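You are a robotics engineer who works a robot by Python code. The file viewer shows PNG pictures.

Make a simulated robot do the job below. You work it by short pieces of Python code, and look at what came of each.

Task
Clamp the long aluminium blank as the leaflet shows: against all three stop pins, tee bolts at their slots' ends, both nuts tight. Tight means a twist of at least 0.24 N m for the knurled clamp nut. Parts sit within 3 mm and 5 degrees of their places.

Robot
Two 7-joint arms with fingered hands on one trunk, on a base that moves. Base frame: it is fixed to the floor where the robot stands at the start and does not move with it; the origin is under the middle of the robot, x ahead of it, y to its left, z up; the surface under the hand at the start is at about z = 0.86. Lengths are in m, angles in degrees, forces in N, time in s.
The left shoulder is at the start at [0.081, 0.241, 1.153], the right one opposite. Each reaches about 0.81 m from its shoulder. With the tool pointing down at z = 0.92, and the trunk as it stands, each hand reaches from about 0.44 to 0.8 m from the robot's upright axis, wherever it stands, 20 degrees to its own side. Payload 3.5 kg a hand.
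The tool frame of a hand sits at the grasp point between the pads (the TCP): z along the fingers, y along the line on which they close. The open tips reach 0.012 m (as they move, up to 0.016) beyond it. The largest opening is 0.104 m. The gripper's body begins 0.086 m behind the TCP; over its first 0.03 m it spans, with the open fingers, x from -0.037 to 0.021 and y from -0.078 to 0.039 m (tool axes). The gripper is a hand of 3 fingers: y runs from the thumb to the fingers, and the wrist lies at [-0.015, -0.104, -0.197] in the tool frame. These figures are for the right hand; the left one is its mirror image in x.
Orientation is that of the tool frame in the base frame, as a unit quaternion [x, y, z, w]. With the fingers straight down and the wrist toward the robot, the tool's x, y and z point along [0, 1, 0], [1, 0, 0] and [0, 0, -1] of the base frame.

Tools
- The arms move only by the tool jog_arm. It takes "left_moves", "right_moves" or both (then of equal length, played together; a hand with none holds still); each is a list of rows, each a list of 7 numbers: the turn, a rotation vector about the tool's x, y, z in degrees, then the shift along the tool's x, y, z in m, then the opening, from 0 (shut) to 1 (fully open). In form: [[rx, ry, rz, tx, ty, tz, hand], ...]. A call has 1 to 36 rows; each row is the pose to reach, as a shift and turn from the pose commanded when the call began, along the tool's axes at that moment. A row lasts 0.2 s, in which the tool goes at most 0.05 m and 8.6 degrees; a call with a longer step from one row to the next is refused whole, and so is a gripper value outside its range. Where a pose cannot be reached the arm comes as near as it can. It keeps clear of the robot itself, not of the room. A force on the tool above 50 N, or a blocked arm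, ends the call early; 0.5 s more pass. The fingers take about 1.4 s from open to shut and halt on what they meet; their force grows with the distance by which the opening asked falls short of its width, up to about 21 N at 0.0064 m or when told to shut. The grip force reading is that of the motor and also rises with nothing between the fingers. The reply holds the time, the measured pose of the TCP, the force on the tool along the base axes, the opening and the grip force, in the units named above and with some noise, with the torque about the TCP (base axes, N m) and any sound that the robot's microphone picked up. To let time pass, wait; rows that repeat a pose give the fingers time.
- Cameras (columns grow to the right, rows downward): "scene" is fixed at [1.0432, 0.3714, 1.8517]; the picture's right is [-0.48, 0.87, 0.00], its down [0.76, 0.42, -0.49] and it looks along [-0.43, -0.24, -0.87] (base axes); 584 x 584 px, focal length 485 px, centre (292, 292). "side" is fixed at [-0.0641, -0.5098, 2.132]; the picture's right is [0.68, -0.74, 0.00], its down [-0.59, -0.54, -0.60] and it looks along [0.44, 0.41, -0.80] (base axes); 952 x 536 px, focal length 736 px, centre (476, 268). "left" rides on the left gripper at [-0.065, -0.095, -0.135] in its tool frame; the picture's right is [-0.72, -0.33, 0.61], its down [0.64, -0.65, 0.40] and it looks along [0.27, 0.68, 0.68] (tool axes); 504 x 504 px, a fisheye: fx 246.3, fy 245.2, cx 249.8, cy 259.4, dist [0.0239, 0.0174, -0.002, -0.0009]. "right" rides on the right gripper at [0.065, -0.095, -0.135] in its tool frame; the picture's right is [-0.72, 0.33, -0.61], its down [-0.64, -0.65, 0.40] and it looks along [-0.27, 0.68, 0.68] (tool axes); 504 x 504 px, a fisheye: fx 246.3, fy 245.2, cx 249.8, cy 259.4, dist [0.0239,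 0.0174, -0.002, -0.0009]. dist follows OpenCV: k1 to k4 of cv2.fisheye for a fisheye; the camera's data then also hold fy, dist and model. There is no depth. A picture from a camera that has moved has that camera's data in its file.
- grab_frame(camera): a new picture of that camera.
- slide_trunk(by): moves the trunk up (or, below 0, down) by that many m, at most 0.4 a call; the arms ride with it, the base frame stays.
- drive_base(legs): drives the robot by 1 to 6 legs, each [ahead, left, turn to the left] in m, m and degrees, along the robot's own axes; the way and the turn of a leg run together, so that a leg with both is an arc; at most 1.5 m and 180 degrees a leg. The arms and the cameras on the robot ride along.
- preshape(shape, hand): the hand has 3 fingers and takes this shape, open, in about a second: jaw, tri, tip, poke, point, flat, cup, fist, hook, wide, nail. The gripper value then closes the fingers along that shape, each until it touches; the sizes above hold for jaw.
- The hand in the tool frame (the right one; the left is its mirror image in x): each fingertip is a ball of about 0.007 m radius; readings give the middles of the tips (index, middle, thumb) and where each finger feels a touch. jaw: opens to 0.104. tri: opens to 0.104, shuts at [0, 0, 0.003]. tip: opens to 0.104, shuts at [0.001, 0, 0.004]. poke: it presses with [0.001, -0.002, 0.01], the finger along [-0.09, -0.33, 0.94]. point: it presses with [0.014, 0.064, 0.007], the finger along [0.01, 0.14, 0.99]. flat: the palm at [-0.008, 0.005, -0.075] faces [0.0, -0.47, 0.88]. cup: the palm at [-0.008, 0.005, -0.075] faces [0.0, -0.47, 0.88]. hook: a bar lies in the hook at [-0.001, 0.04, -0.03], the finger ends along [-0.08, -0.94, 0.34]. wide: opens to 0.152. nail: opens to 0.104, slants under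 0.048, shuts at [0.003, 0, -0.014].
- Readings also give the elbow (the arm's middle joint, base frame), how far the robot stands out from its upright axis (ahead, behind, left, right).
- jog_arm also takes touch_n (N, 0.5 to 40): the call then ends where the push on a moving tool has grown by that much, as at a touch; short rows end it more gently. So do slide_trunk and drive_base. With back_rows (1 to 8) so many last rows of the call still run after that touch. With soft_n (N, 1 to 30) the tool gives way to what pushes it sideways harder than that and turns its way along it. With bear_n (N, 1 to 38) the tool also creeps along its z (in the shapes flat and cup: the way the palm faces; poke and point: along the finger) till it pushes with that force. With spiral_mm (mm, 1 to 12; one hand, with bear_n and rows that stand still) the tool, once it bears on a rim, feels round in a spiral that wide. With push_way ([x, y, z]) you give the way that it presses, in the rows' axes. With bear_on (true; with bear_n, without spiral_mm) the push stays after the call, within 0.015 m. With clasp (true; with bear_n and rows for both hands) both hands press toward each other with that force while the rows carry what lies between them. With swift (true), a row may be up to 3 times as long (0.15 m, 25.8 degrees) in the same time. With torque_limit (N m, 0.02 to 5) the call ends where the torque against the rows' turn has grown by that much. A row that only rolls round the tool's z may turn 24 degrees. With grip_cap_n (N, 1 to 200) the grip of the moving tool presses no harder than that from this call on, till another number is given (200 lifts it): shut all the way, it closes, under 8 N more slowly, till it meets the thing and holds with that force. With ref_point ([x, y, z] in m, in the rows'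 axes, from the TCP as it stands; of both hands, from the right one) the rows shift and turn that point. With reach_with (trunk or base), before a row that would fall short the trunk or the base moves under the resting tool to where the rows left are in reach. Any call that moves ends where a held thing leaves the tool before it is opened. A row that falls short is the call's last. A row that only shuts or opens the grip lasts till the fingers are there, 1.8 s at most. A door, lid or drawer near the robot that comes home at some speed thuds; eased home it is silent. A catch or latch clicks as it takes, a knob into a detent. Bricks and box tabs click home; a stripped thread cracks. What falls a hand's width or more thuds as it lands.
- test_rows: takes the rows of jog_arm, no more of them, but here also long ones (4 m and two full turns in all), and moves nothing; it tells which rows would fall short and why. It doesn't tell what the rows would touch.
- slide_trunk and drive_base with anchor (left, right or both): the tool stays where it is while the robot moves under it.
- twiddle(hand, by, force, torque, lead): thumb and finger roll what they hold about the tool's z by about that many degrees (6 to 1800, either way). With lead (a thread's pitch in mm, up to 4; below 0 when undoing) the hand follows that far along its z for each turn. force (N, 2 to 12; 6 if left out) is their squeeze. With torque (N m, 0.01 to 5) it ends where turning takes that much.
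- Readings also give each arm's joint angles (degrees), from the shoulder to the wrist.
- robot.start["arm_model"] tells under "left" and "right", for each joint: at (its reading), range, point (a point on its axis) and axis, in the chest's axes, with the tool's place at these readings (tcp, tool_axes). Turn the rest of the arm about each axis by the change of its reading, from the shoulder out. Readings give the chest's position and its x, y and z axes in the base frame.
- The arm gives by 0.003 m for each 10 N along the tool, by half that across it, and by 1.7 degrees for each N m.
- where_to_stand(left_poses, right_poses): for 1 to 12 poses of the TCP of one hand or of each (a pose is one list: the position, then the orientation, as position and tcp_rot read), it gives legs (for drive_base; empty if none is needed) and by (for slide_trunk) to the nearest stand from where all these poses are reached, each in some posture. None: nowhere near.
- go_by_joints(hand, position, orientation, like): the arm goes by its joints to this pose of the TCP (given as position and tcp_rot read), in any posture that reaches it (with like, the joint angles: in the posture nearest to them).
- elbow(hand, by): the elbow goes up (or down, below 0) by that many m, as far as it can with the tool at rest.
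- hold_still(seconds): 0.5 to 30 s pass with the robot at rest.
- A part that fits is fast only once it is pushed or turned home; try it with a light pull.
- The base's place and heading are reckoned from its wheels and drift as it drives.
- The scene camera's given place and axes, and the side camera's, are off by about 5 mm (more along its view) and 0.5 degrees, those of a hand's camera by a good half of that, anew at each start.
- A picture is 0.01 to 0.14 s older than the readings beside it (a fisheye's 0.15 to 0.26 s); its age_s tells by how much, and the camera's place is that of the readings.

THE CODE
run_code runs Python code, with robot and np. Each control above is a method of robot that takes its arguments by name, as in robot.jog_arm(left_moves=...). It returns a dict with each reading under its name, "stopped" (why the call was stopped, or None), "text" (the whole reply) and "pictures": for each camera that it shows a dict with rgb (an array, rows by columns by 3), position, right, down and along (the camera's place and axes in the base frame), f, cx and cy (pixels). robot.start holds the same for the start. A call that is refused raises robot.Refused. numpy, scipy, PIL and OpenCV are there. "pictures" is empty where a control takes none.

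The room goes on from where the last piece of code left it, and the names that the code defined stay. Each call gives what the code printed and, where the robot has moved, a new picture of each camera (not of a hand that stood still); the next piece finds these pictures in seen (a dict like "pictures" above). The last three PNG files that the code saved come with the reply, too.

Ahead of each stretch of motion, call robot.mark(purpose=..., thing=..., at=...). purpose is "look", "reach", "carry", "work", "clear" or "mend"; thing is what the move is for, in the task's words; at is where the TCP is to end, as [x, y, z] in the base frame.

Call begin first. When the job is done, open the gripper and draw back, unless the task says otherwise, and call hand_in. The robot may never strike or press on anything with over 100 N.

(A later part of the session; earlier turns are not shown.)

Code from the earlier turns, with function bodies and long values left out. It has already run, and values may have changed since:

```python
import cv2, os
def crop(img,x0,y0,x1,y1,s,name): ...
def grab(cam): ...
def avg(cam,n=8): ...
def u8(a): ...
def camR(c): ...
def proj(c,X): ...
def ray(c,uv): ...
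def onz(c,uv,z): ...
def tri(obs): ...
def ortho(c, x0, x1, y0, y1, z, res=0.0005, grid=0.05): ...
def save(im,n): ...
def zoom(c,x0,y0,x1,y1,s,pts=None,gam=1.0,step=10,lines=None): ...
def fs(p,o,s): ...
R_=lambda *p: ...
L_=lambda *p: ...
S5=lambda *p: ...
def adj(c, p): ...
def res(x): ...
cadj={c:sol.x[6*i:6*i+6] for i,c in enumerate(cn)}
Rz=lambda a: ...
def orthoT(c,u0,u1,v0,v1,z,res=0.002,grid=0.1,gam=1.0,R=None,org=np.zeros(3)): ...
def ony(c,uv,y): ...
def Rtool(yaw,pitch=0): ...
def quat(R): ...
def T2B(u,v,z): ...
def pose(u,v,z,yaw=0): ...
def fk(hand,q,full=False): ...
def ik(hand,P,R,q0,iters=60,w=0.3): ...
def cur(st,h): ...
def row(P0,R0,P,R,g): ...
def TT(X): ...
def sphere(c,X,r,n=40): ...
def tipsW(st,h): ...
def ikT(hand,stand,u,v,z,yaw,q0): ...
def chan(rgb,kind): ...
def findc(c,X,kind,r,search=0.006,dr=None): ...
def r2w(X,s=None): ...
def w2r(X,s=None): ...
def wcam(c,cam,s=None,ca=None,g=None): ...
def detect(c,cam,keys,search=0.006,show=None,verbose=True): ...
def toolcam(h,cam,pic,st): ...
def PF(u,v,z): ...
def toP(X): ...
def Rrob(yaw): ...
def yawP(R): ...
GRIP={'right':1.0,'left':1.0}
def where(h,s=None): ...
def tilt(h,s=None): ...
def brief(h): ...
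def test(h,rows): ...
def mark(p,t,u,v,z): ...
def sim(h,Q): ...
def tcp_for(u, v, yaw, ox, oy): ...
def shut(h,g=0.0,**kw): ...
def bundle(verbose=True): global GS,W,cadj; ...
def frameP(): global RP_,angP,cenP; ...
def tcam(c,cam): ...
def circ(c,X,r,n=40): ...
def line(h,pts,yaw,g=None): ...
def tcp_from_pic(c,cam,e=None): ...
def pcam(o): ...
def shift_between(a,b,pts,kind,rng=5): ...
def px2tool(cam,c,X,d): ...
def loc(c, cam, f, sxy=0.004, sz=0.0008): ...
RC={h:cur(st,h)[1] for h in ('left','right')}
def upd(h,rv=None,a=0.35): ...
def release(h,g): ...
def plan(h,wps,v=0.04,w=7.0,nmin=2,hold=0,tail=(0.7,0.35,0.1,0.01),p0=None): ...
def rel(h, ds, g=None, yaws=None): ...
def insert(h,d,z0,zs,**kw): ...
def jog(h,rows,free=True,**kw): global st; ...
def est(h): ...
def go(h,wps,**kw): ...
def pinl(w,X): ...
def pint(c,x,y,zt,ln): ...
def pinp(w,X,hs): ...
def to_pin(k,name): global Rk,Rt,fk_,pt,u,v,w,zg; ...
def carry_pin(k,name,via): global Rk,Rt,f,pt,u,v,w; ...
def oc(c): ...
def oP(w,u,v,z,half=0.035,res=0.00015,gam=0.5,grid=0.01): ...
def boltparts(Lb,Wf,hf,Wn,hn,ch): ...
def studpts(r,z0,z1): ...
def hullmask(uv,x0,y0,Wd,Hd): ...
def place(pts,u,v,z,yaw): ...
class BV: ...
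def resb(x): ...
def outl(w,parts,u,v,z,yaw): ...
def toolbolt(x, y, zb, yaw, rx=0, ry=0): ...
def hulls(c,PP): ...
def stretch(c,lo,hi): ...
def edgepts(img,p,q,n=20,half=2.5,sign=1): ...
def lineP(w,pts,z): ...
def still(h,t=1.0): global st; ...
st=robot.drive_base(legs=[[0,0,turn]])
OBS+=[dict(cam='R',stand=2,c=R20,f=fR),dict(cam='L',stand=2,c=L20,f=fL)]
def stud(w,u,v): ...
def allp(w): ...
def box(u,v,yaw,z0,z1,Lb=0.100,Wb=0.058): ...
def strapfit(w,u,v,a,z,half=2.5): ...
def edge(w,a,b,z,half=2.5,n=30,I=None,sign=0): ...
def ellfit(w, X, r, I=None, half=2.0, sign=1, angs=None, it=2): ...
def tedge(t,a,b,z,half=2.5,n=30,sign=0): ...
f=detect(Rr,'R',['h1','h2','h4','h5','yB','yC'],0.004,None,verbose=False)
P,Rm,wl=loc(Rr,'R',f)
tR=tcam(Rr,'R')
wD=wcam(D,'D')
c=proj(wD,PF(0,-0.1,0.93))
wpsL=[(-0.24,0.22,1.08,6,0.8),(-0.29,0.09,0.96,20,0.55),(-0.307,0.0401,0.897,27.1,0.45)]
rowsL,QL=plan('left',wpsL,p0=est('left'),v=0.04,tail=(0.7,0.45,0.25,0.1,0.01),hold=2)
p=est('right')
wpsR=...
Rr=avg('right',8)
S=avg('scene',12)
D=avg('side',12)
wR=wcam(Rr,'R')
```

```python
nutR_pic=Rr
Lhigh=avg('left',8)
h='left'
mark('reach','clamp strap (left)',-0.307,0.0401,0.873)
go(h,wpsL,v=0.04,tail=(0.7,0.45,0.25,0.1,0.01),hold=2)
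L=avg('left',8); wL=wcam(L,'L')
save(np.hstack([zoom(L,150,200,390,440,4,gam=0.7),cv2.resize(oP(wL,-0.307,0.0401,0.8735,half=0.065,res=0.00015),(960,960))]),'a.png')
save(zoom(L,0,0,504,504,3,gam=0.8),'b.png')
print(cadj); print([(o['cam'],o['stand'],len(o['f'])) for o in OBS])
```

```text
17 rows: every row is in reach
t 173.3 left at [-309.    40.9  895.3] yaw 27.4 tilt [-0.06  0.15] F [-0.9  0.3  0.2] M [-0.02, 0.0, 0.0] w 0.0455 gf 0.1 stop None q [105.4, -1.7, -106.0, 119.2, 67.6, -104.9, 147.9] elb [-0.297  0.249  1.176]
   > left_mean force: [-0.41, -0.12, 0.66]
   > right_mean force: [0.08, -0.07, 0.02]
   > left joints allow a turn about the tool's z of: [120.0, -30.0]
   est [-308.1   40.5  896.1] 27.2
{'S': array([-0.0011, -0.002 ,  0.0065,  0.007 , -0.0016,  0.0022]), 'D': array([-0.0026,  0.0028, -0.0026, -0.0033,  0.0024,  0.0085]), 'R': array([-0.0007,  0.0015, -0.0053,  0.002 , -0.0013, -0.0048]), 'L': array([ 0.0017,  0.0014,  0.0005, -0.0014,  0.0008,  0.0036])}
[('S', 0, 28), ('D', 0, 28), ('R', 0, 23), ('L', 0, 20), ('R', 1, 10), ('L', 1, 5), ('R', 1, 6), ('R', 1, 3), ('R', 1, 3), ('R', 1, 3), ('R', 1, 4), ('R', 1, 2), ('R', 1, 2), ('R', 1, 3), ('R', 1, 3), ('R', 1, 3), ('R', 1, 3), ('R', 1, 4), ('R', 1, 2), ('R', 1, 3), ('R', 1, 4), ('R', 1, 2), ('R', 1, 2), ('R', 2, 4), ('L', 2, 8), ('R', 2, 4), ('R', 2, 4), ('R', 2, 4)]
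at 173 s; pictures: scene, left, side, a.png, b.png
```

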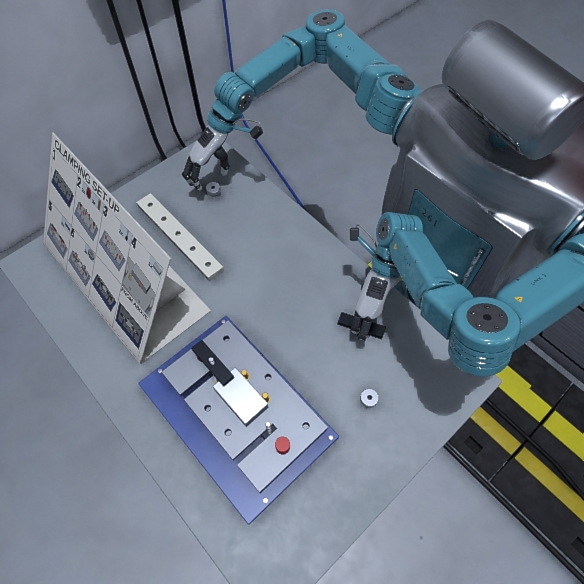

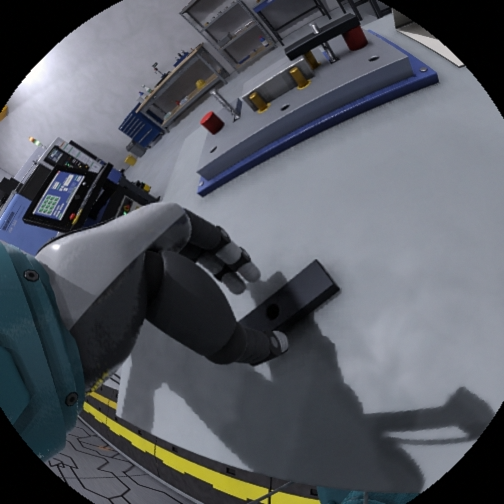

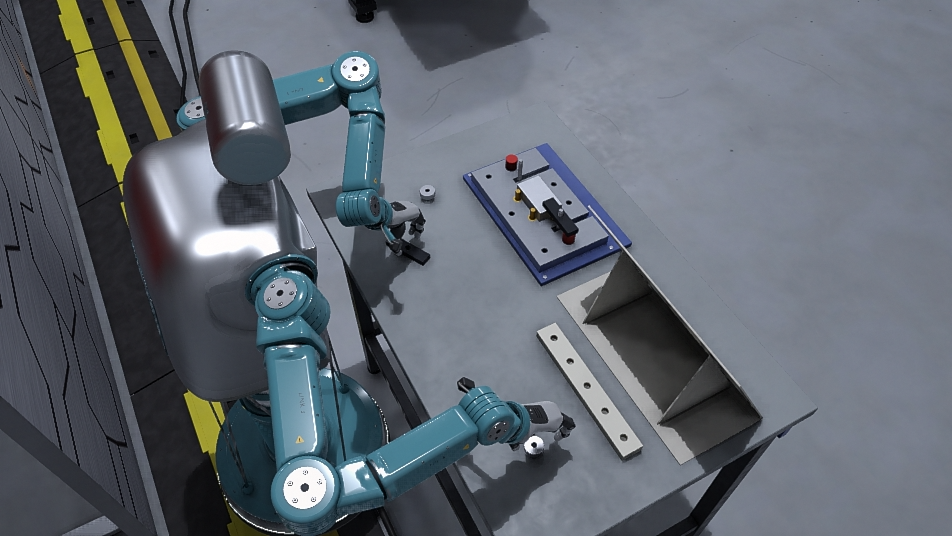

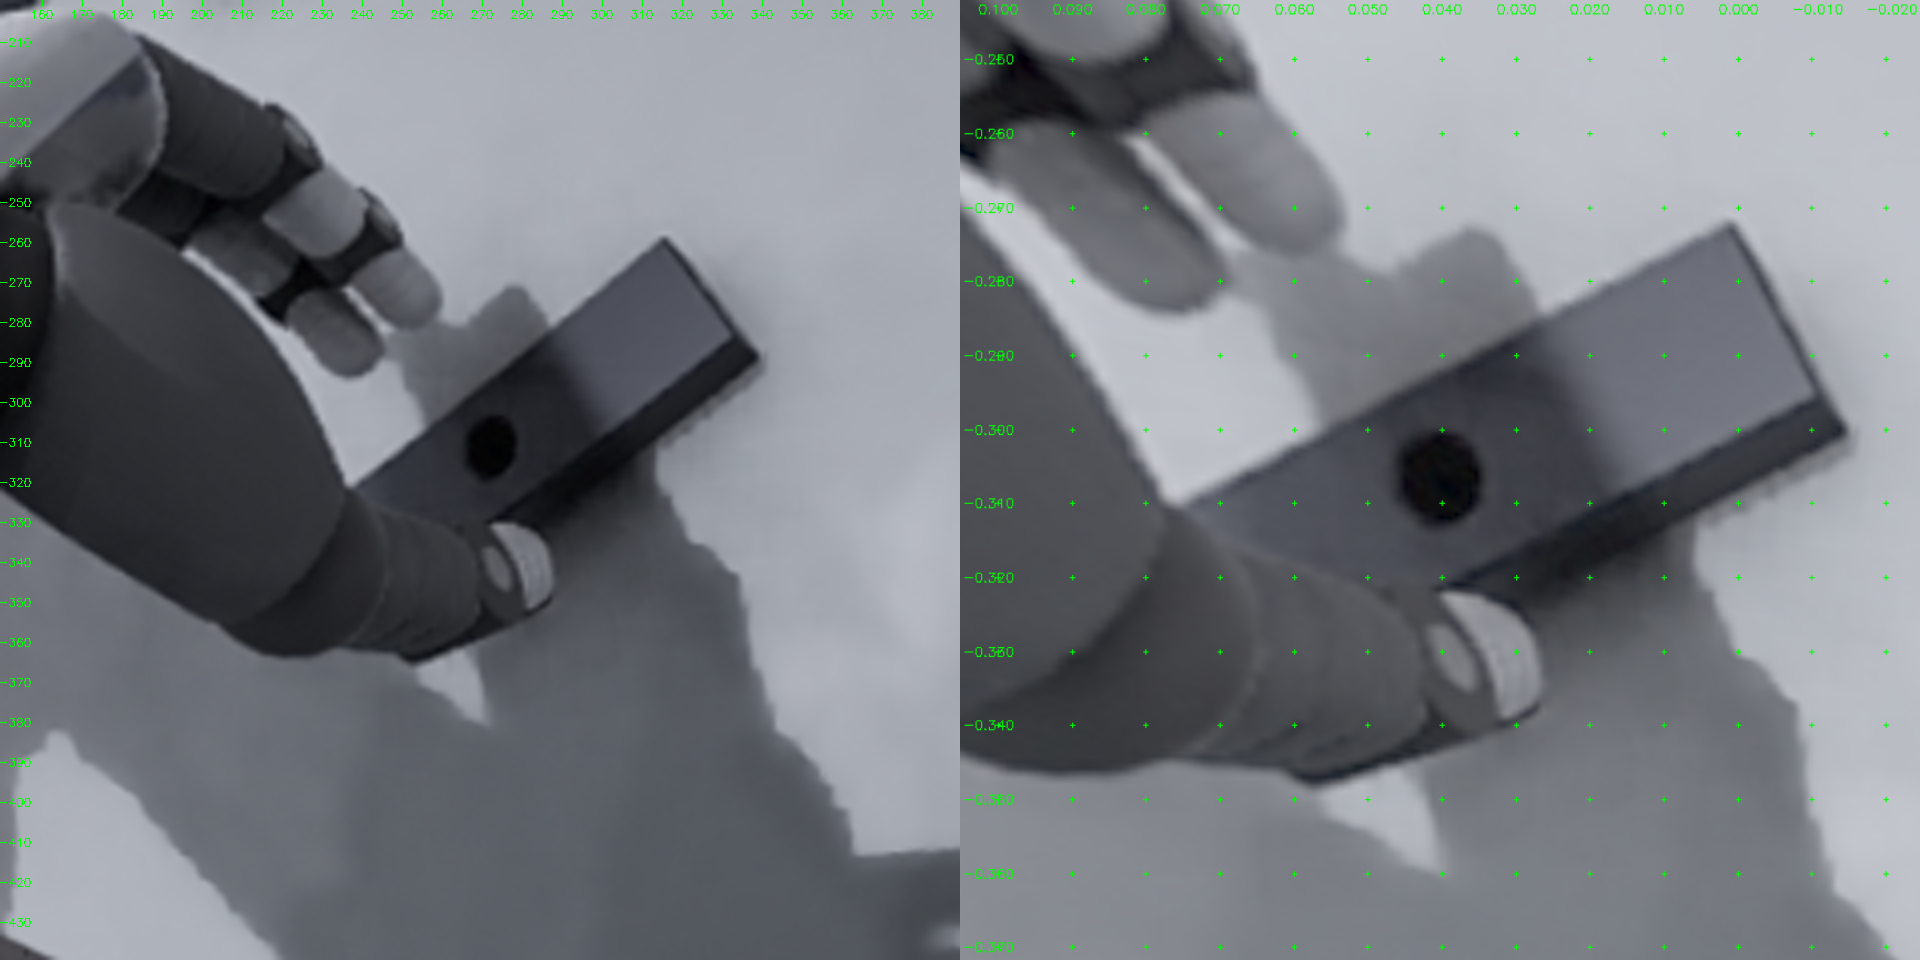

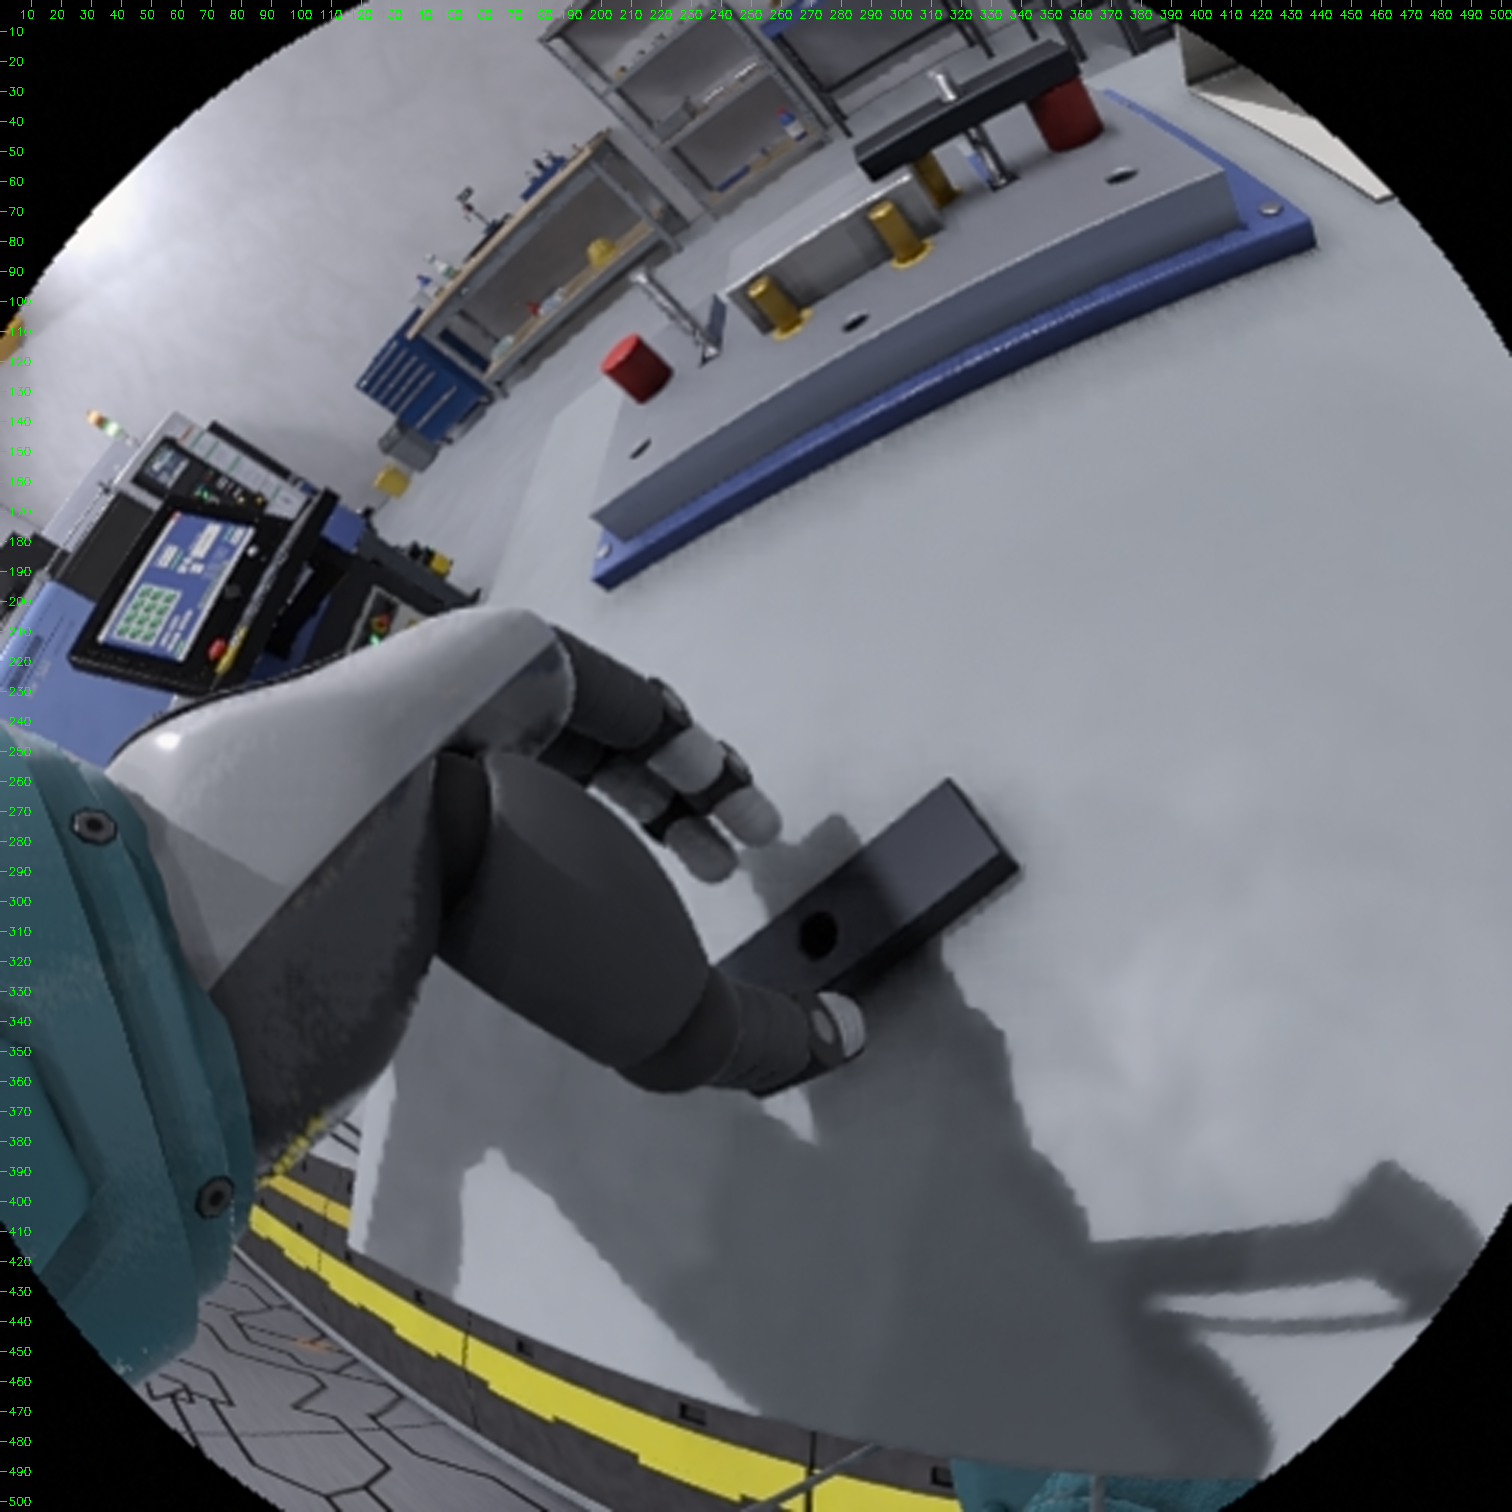

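```python
tL=tcam(L,'L')
X,r,e,pts=ellfit(wL,PF(-0.3068,0.0403,0.8735),0.006); print(toP(X)*1000,r*1000,e)
px=proj(wL,X); print(px,'hole tool',onz(tL,px,0.8957-0.8735)*1000)
print('far top',tedge(tL,(0.02,0.0135),(-0.046,0.0135),0.0222,half=3)); print('near top',tedge(tL,(-0.014,-0.0125),(-0.046,-0.0125),0.0222,half=2.2)); print('end',tedge(tL,(-0.051,-0.01),(-0.051,0.01),0.0222,half=2.5))
def ball(t,X,r=0.007,n=40):
    d=np.array(X)-t['position']; d/=np.linalg.norm(d); a=np.cross(d,[0,0,1.]); a/=np.linalg.norm(a); b=np.cross(d,a); s=np.linspace(0,2*np.pi,n)
    return proj(t,np.array(X)+r*(np.outer(np.cos(s),a)+np.outer(np.sin(s),b)))
Rr=avg('right',6); tR=tcam(Rr,'R')
save(np.hstack([zoom(L,205,250,305,370,9,gam=0.7,lines=[ball(tL,x) for x in st['left_fingertips']]),zoom(Rr,195,250,295,370,9,gam=0.7,lines=[ball(tR,x) for x in st['right_fingertips']])]),'a.png')
f=detect(L,'L',['h1','h2','h3','scr1','strapL'],0.005,'b.png')
```

```text
[-306.6279   40.6044  873.5   ] 6.4615232178168815 0.36394627445717914
[271.9311 311.3665] hole tool [-0.8106  0.8376 22.2   ]
far top (array([-13.88,  13.86,  22.2 ]), 179.75, 0.14)
near top (array([-30.16, -12.27,  22.2 ]), -179.97, 0.08)
end (array([-52.6 ,  -0.29,  22.2 ]), 90.66, 0.2)
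h1 [-1.3011  1.1967] 3.2 [373.4  58.8]
h2 [-1.2673  0.6276] 3.2 [284.7 107.4]
h3 [0.4399 0.729 ] 4.0 [213.2 149.2]
scr1 [0.2652 0.9339] 2.3 [422.8  68.8]
strapL [0.3624 0.3334] 1.9 [272.2 311.4]
at 173 s; pictures: a.png, b.png
```

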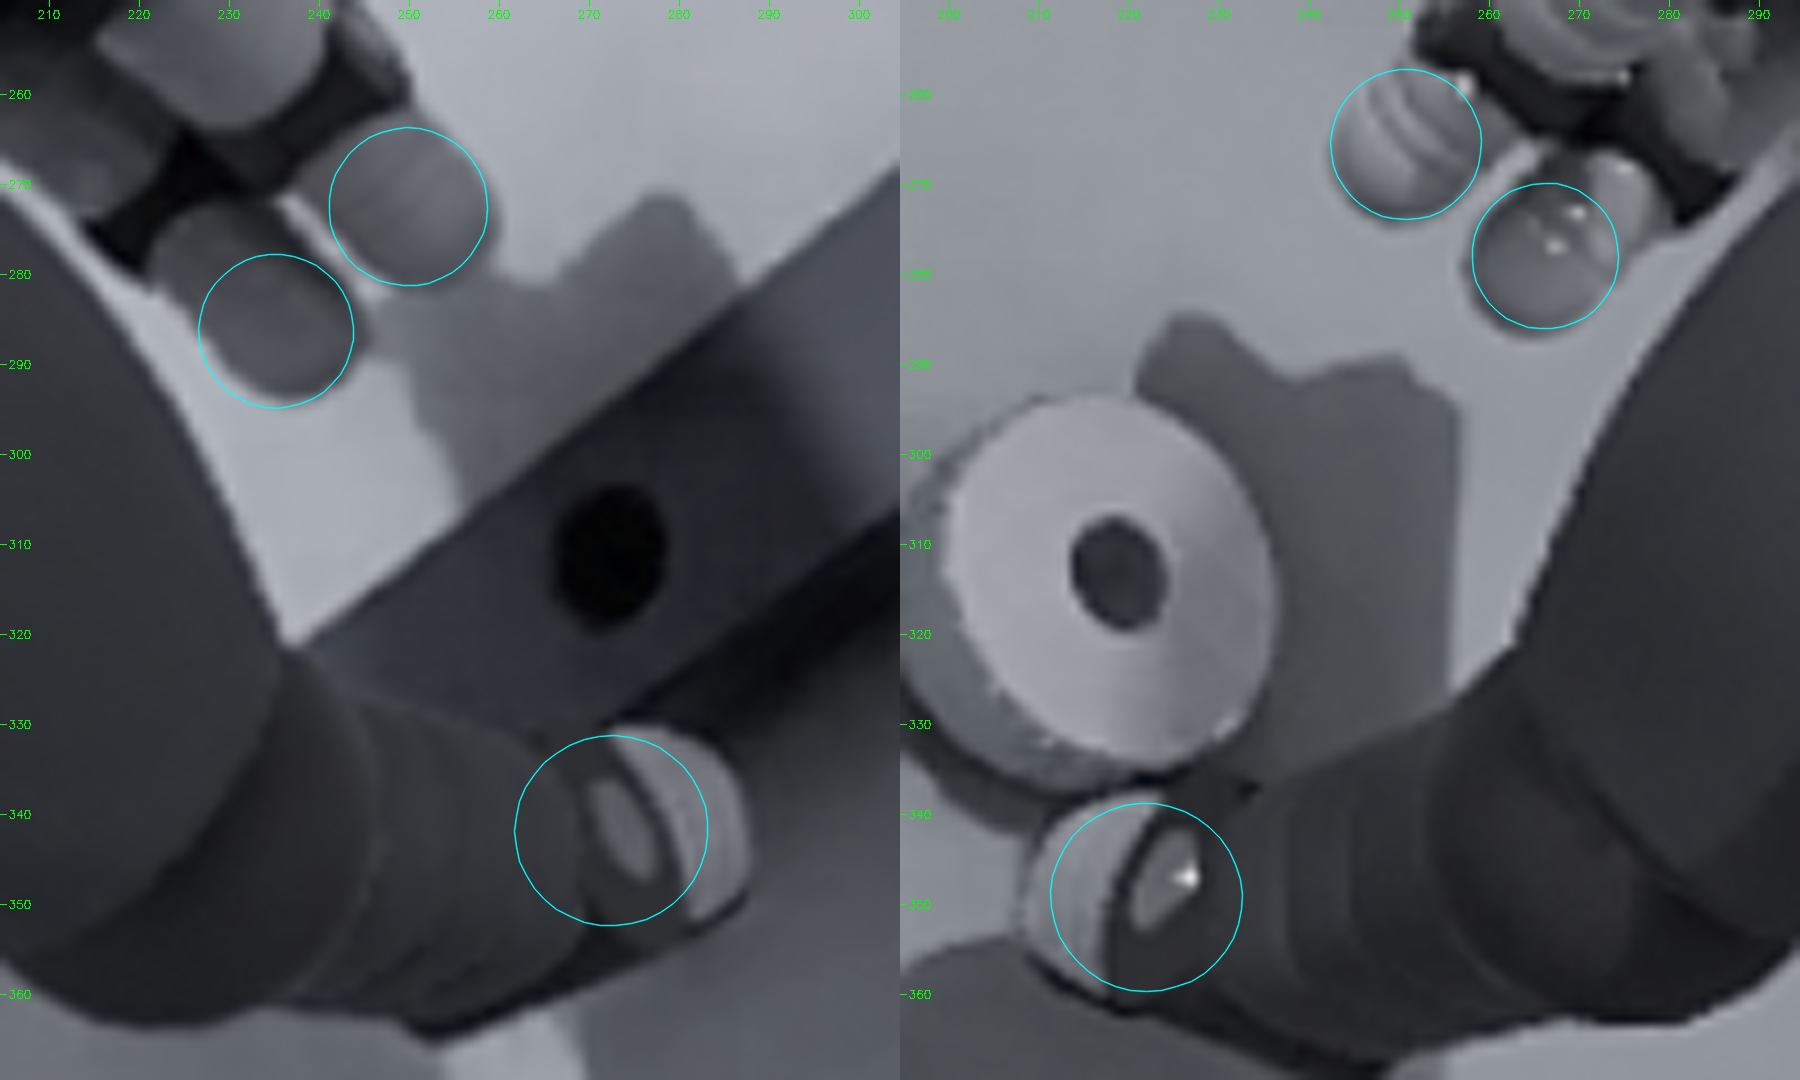

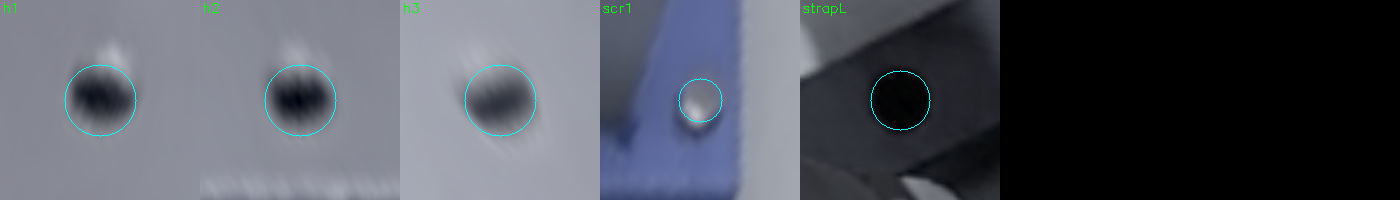

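```python
Lhover=L; fLhover=f
d=Rtool(27.3)@np.array([-0.0008,0.0007,0])
z0=0.8958
insert(h,d[:2],z0,[0.890,0.883,0.878,0.8755,0.874,0.8732],touch_n=3)
jog(h,[[0,0,0,0,0,0,0.0]],grip_cap_n=14)
print(st['left_fingertips'])
L=avg('left',8); tL=tcam(L,'L'); Lpick=L
print('far top',tedge(tL,(-0.016,0.0135),(-0.046,0.0135),0.0,half=3)); print('near top',tedge(tL,(-0.014,-0.0125),(-0.046,-0.0125),0.0,half=2.2)); print('end',tedge(tL,(-0.051,-0.01),(-0.051,0.01),0.0,half=2.5))
save(zoom(L,170,220,350,400,6,gam=0.6),'a.png')
```

```text
t 175.0 left at [-306.8   39.7  872.9] yaw 27.4 tilt [-0.06  0.15] F [-0.2 -1.1  0.2] M [-0.01, 0.0, -0.01] w 0.0455 gf 0.0 stop None q [101.4, -1.6, -107.1, 118.3, 63.5, -106.1, 147.7] elb [-0.295  0.25   1.151]
   > left joints allow a turn about the tool's z of: [120.0, -30.0]
   est [-307.    40.   873.3] 27.2
t 176.6 left at [-306.9   39.8  872.6] yaw 27.4 tilt [-0.06  0.15] F [ 0.6 -0.8  0. ] M [0.02, 0.0, -0.03] w 0.0231 gf 14.5 stop None q [101.4, -1.7, -107.1, 118.2, 63.5, -106.1, 147.7] elb [-0.295  0.25   1.149]
   > left_mean force: [0.32, -0.07, -0.17]
   > left_touch: [[-0.0056, 0.0139, 0.0032], [0.0114, 0.0139, 0.0039], [0.0, -0.0139, 0.0026]]
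   > right_mean force: [0.17, -0.12, -0.03]
   > left joints allow a turn about the tool's z of: [120.0, -30.0]
   est [-307.    39.9  873.1] 27.3
[[-0.0058, 0.0169, 0.004], [0.0114, 0.0194, 0.0039], [0.0001, -0.0198, 0.0033]]
far top (array([-31.23,  12.97,   0.  ]), 179.42, 0.13)
near top (array([-30.31, -13.25,   0.  ]), 179.92, 0.1)
end (array([-52.28,  -0.33,   0.  ]), 89.29, 0.18)
at 177 s; pictures: scene, left, side, a.png
```

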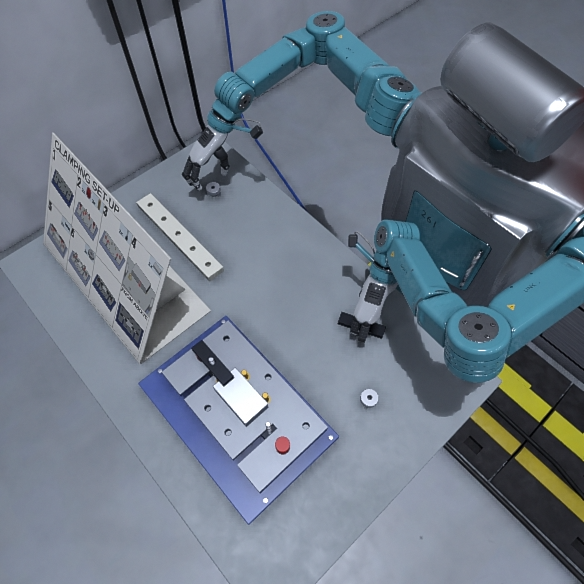

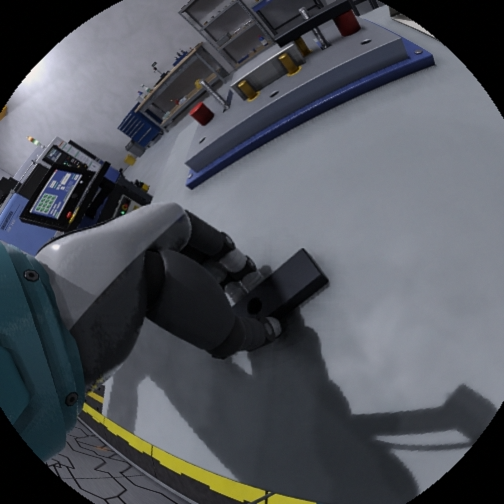

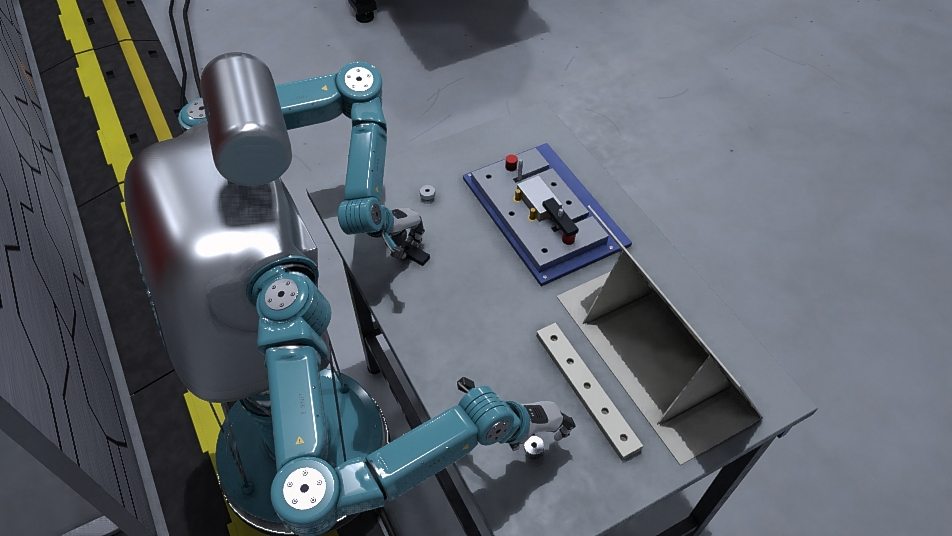

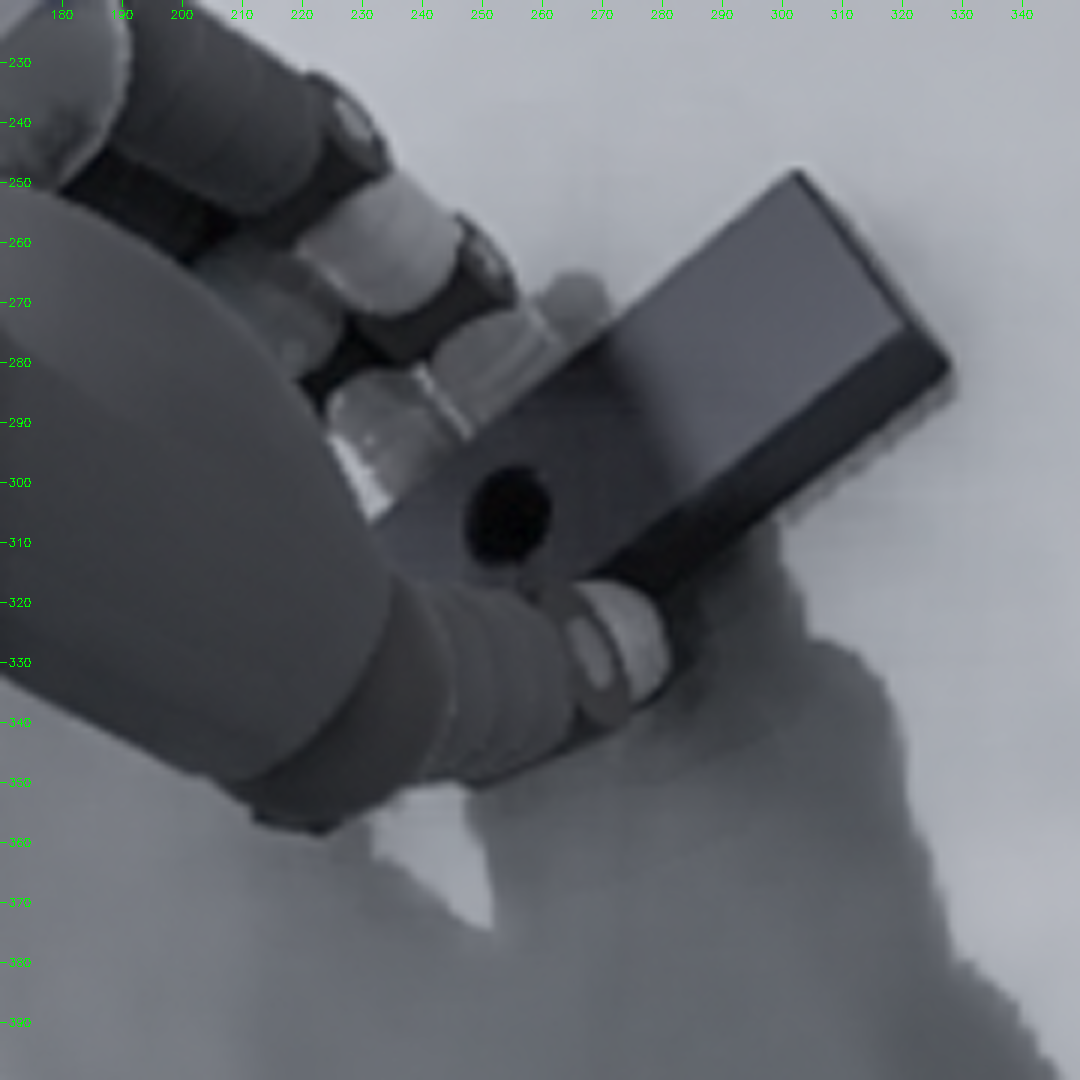

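```python
p=est(h)
wps=[(p[0],p[1],0.888,27.3,0),(-0.285,0.046,0.928,23,0),(-0.15,0.07,0.973,8,0),(-0.04,0.082,0.979,0.8,0),(0.0005,0.084,0.976,0,0)]
rows,Q=plan(h,wps,p0=est(h),v=0.035,tail=(0.7,0.45,0.25,0.1,0.01),hold=2); print(Q.round(3)); assert test(h,rows)
mark('carry','clamp strap (left)',0,0.084,0.943)
jog(h,rows)
L=avg('left',8); tL=tcam(L,'L')
print('far top',tedge(tL,(-0.016,0.0135),(-0.046,0.0135),0.0,half=3)); print('near top',tedge(tL,(-0.014,-0.0125),(-0.046,-0.0125),0.0,half=2.2)); print('end',tedge(tL,(-0.051,-0.01),(-0.051,0.01),0.0,half=2.5))
save(zoom(L,160,150,460,450,5,gam=0.7),'a.png')
f=detect(L,'L',['h2','h3','h4','h5','yB','yC'],0.005,'b.png')
```

```text
[[-0.307  0.04   0.888 27.3    0.   ]
 [-0.297  0.043  0.914 25.262  0.   ]
 [-0.274  0.049  0.936 21.264  0.   ]
 [-0.244  0.055  0.951 17.477  0.   ]
 [-0.213  0.06   0.961 13.983  0.   ]
 [-0.181  0.065  0.969 10.766  0.   ]
 [-0.149  0.07   0.973  7.88   0.   ]
 [-0.116  0.074  0.976  5.207  0.   ]
 [-0.083  0.078  0.978  2.83   0.   ]
 [-0.05   0.081  0.979  1.115  0.   ]
 [-0.026  0.083  0.979  0.442  0.   ]
 [-0.011  0.084  0.977  0.142  0.   ]
 [-0.003  0.084  0.976  0.033  0.   ]
 [ 0.     0.084  0.976  0.003  0.   ]
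 [ 0.     0.084  0.976  0.     0.   ]]
17 rows: every row is in reach
t 180.1 left at [  0.1  83.9 976. ] yaw -0.3 tilt [-0.09  0.07] F [ 0.4 -0.2 -1.9] M [0.03, 0.01, -0.02] w 0.0225 gf 13.8 stop None q [107.0, 8.4, -98.6, 61.6, 68.5, -65.5, 59.9] elb [-0.293  0.305  1.182]
   > left_mean force: [0.03, 0.14, -3.32]
   > left_touch: [[-0.0061, 0.014, 0.0041], [0.011, 0.0137, 0.0039], [0.0006, -0.0147, 0.0037]]
   > right_mean force: [0.34, 0.03, -0.01]
   > left joints allow a turn about the tool's z of: [60.0, -40.0]
   est [  0.3  84.  976. ] -0.1
far top (array([-31.32,  12.25,   0.  ]), 179.36, 0.1)
near top (array([-30.37, -13.73,   0.  ]), 179.93, 0.05)
end (array([-52.12,  -0.32,   0.  ]), 87.52, 0.26)
h2 [1.0084 0.9209] 8.0 [422.5 332.6]
h3 [ 1.535  -0.3262] 5.2 [295.9 402.4]
h4 [1.3117 0.179 ] 5.7 [359.2 212.3]
h5 [ 1.4414 -0.6744] 3.7 [314.3 251.5]
yB [1.3086 0.9695] 3.7 [425.  274.5]
yC [1.815  0.8766] 3.8 [366.6 323. ]
at 180 s; pictures: scene, left, side, a.png, b.png
```

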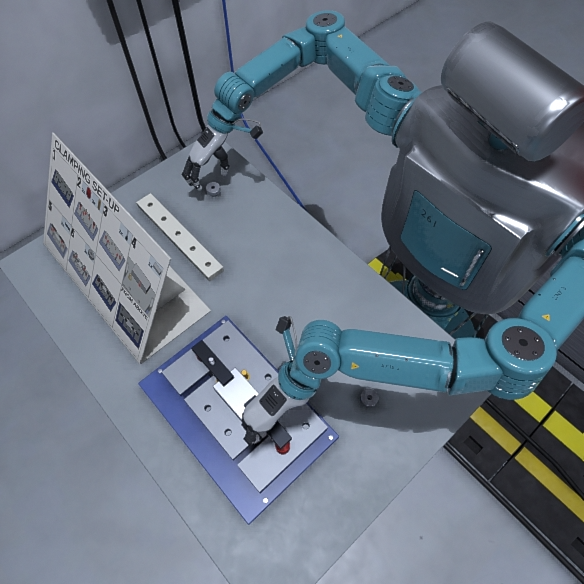

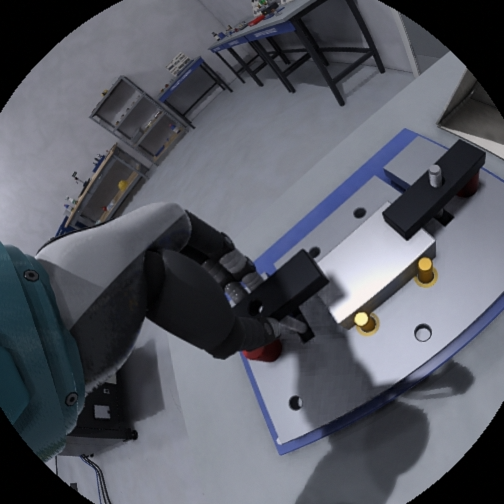

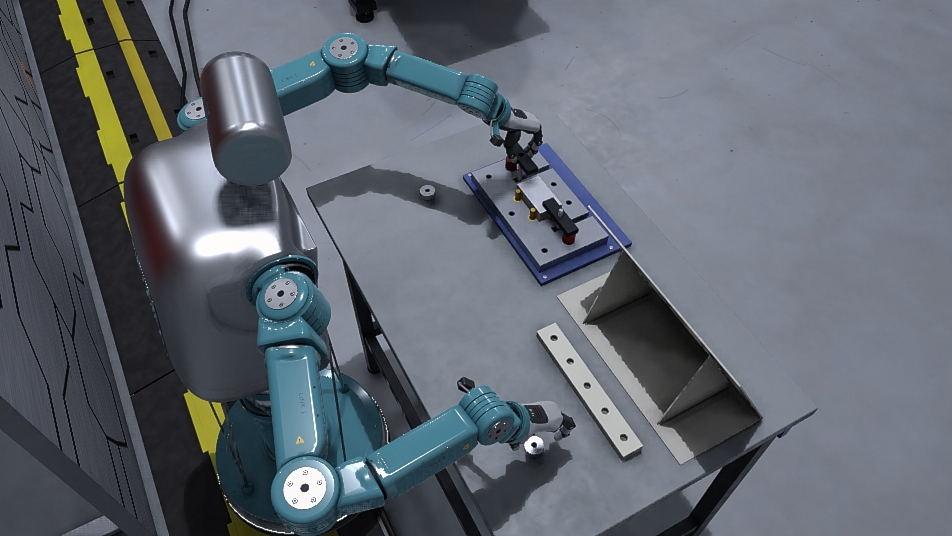

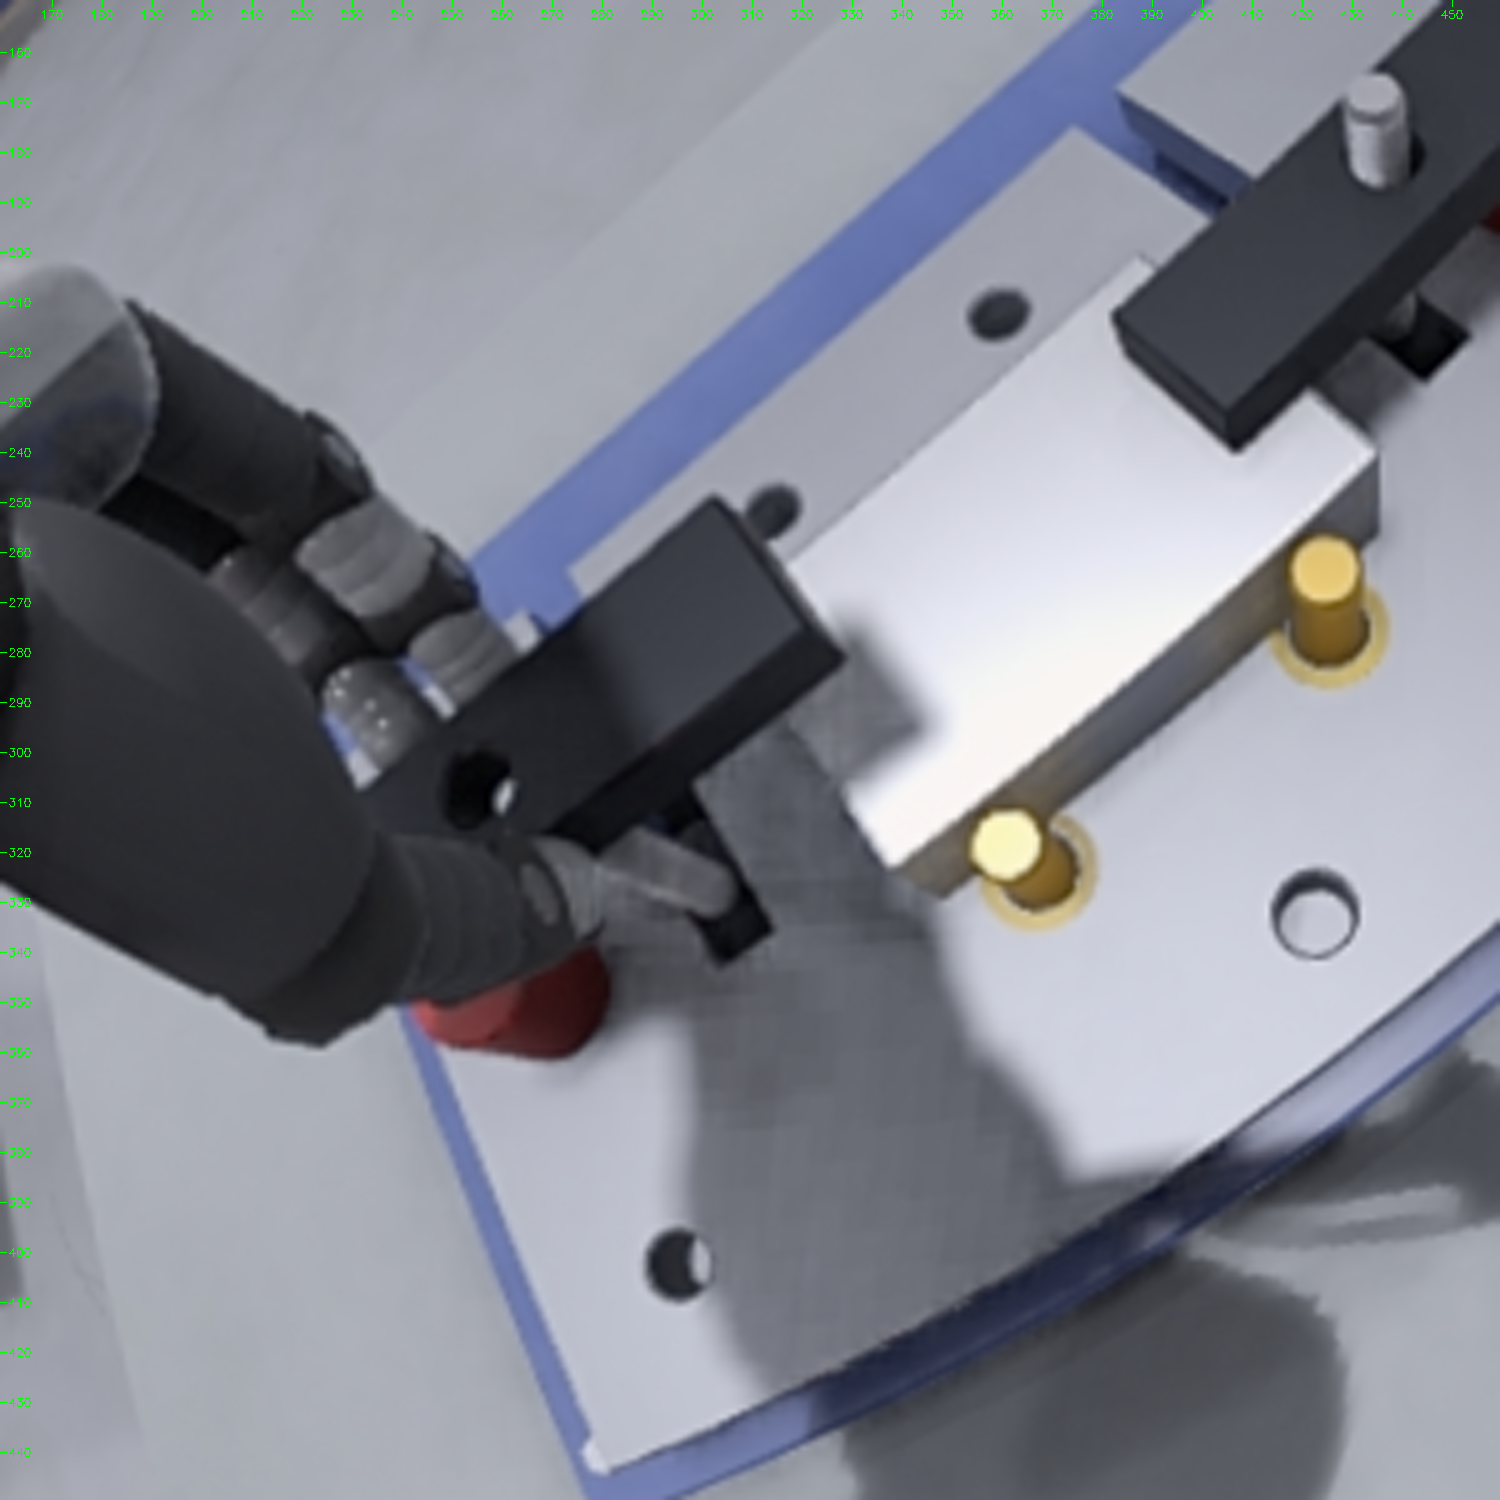

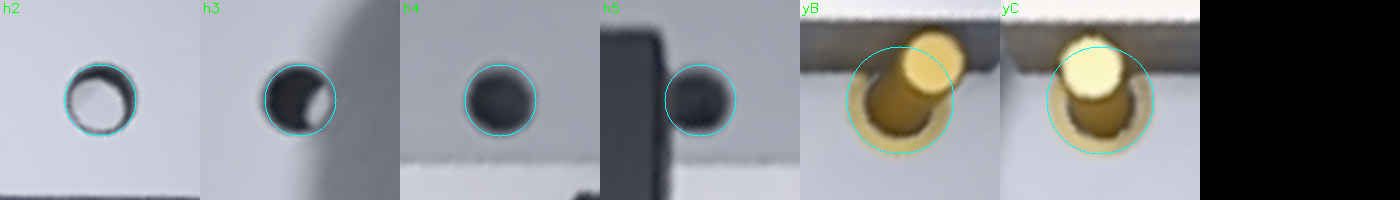

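```python
P,Rm,wl=loc(L,'L',f,sz=0.0015); print('TCP',P*1000,'yaw',np.degrees(np.arctan2(Rm[1,1],Rm[0,1])),'tilt',np.degrees(Rm[:2,2]))
Xp,r0,e,pts=ellfit(wcam(Lpick,'L'),PF(-0.307,0.040,0.8735),0.006); pxp=proj(wcam(Lpick,'L'),Xp); print('pick px',pxp,r0,onz(tL,pxp,0.0)*1000)
hole=P+Rm@np.array([0.0001,-0.0008,0]); print('hole plate',hole*1000)
lines=[circ(wl,PF(0,0.084,z),0.005) for z in (0.9,0.915,0.93,0.945,0.957)]+[circ(wl,PF(*hole),0.0062),circ(wl,PF(hole[0],hole[1],hole[2]-0.012),0.0062)]
save(np.hstack([zoom(L,230,275,330,365,10,gam=0.5,lines=lines),zoom(L,230,275,330,365,10,gam=0.5)]),'a.png')
save(zoom(L,400,130,500,230,12,gam=0.7,lines=[circ(wl,PF(0,-0.084,z),0.005) for z in (0.942,0.957)]),'b.png')
print('blank near top',edge(wl,(-0.029,-0.045),(-0.029,0.045),0.928,half=2),'far',edge(wl,(0.029,-0.03),(0.029,0.045),0.928,half=2),'near bottom',edge(wl,(-0.029,-0.02),(-0.029,0.02),0.900,half=2))
```

```text
loc shift mm [-1.4 -0.8  0.8] res 0.74
TCP [  0.0528  83.3444 976.0038] yaw -0.3219093607377827 tilt [-0.0632  0.0061]
pick px [253.8618 305.7476] 0.006524931227937805 [ 0.6564 -0.0435  0.    ]
hole plate [ -0.7466  83.4489 976.0047]
blank near top (array([-28.95,   0.33, 928.  ]), 90.26, 0.08) far (array([ 27.88,   7.62, 928.  ]), 89.48, 0.52) near bottom (array([-29.38,   0.05, 900.  ]), 90.0, 0.07)
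at 180 s; pictures: a.png, b.png
```

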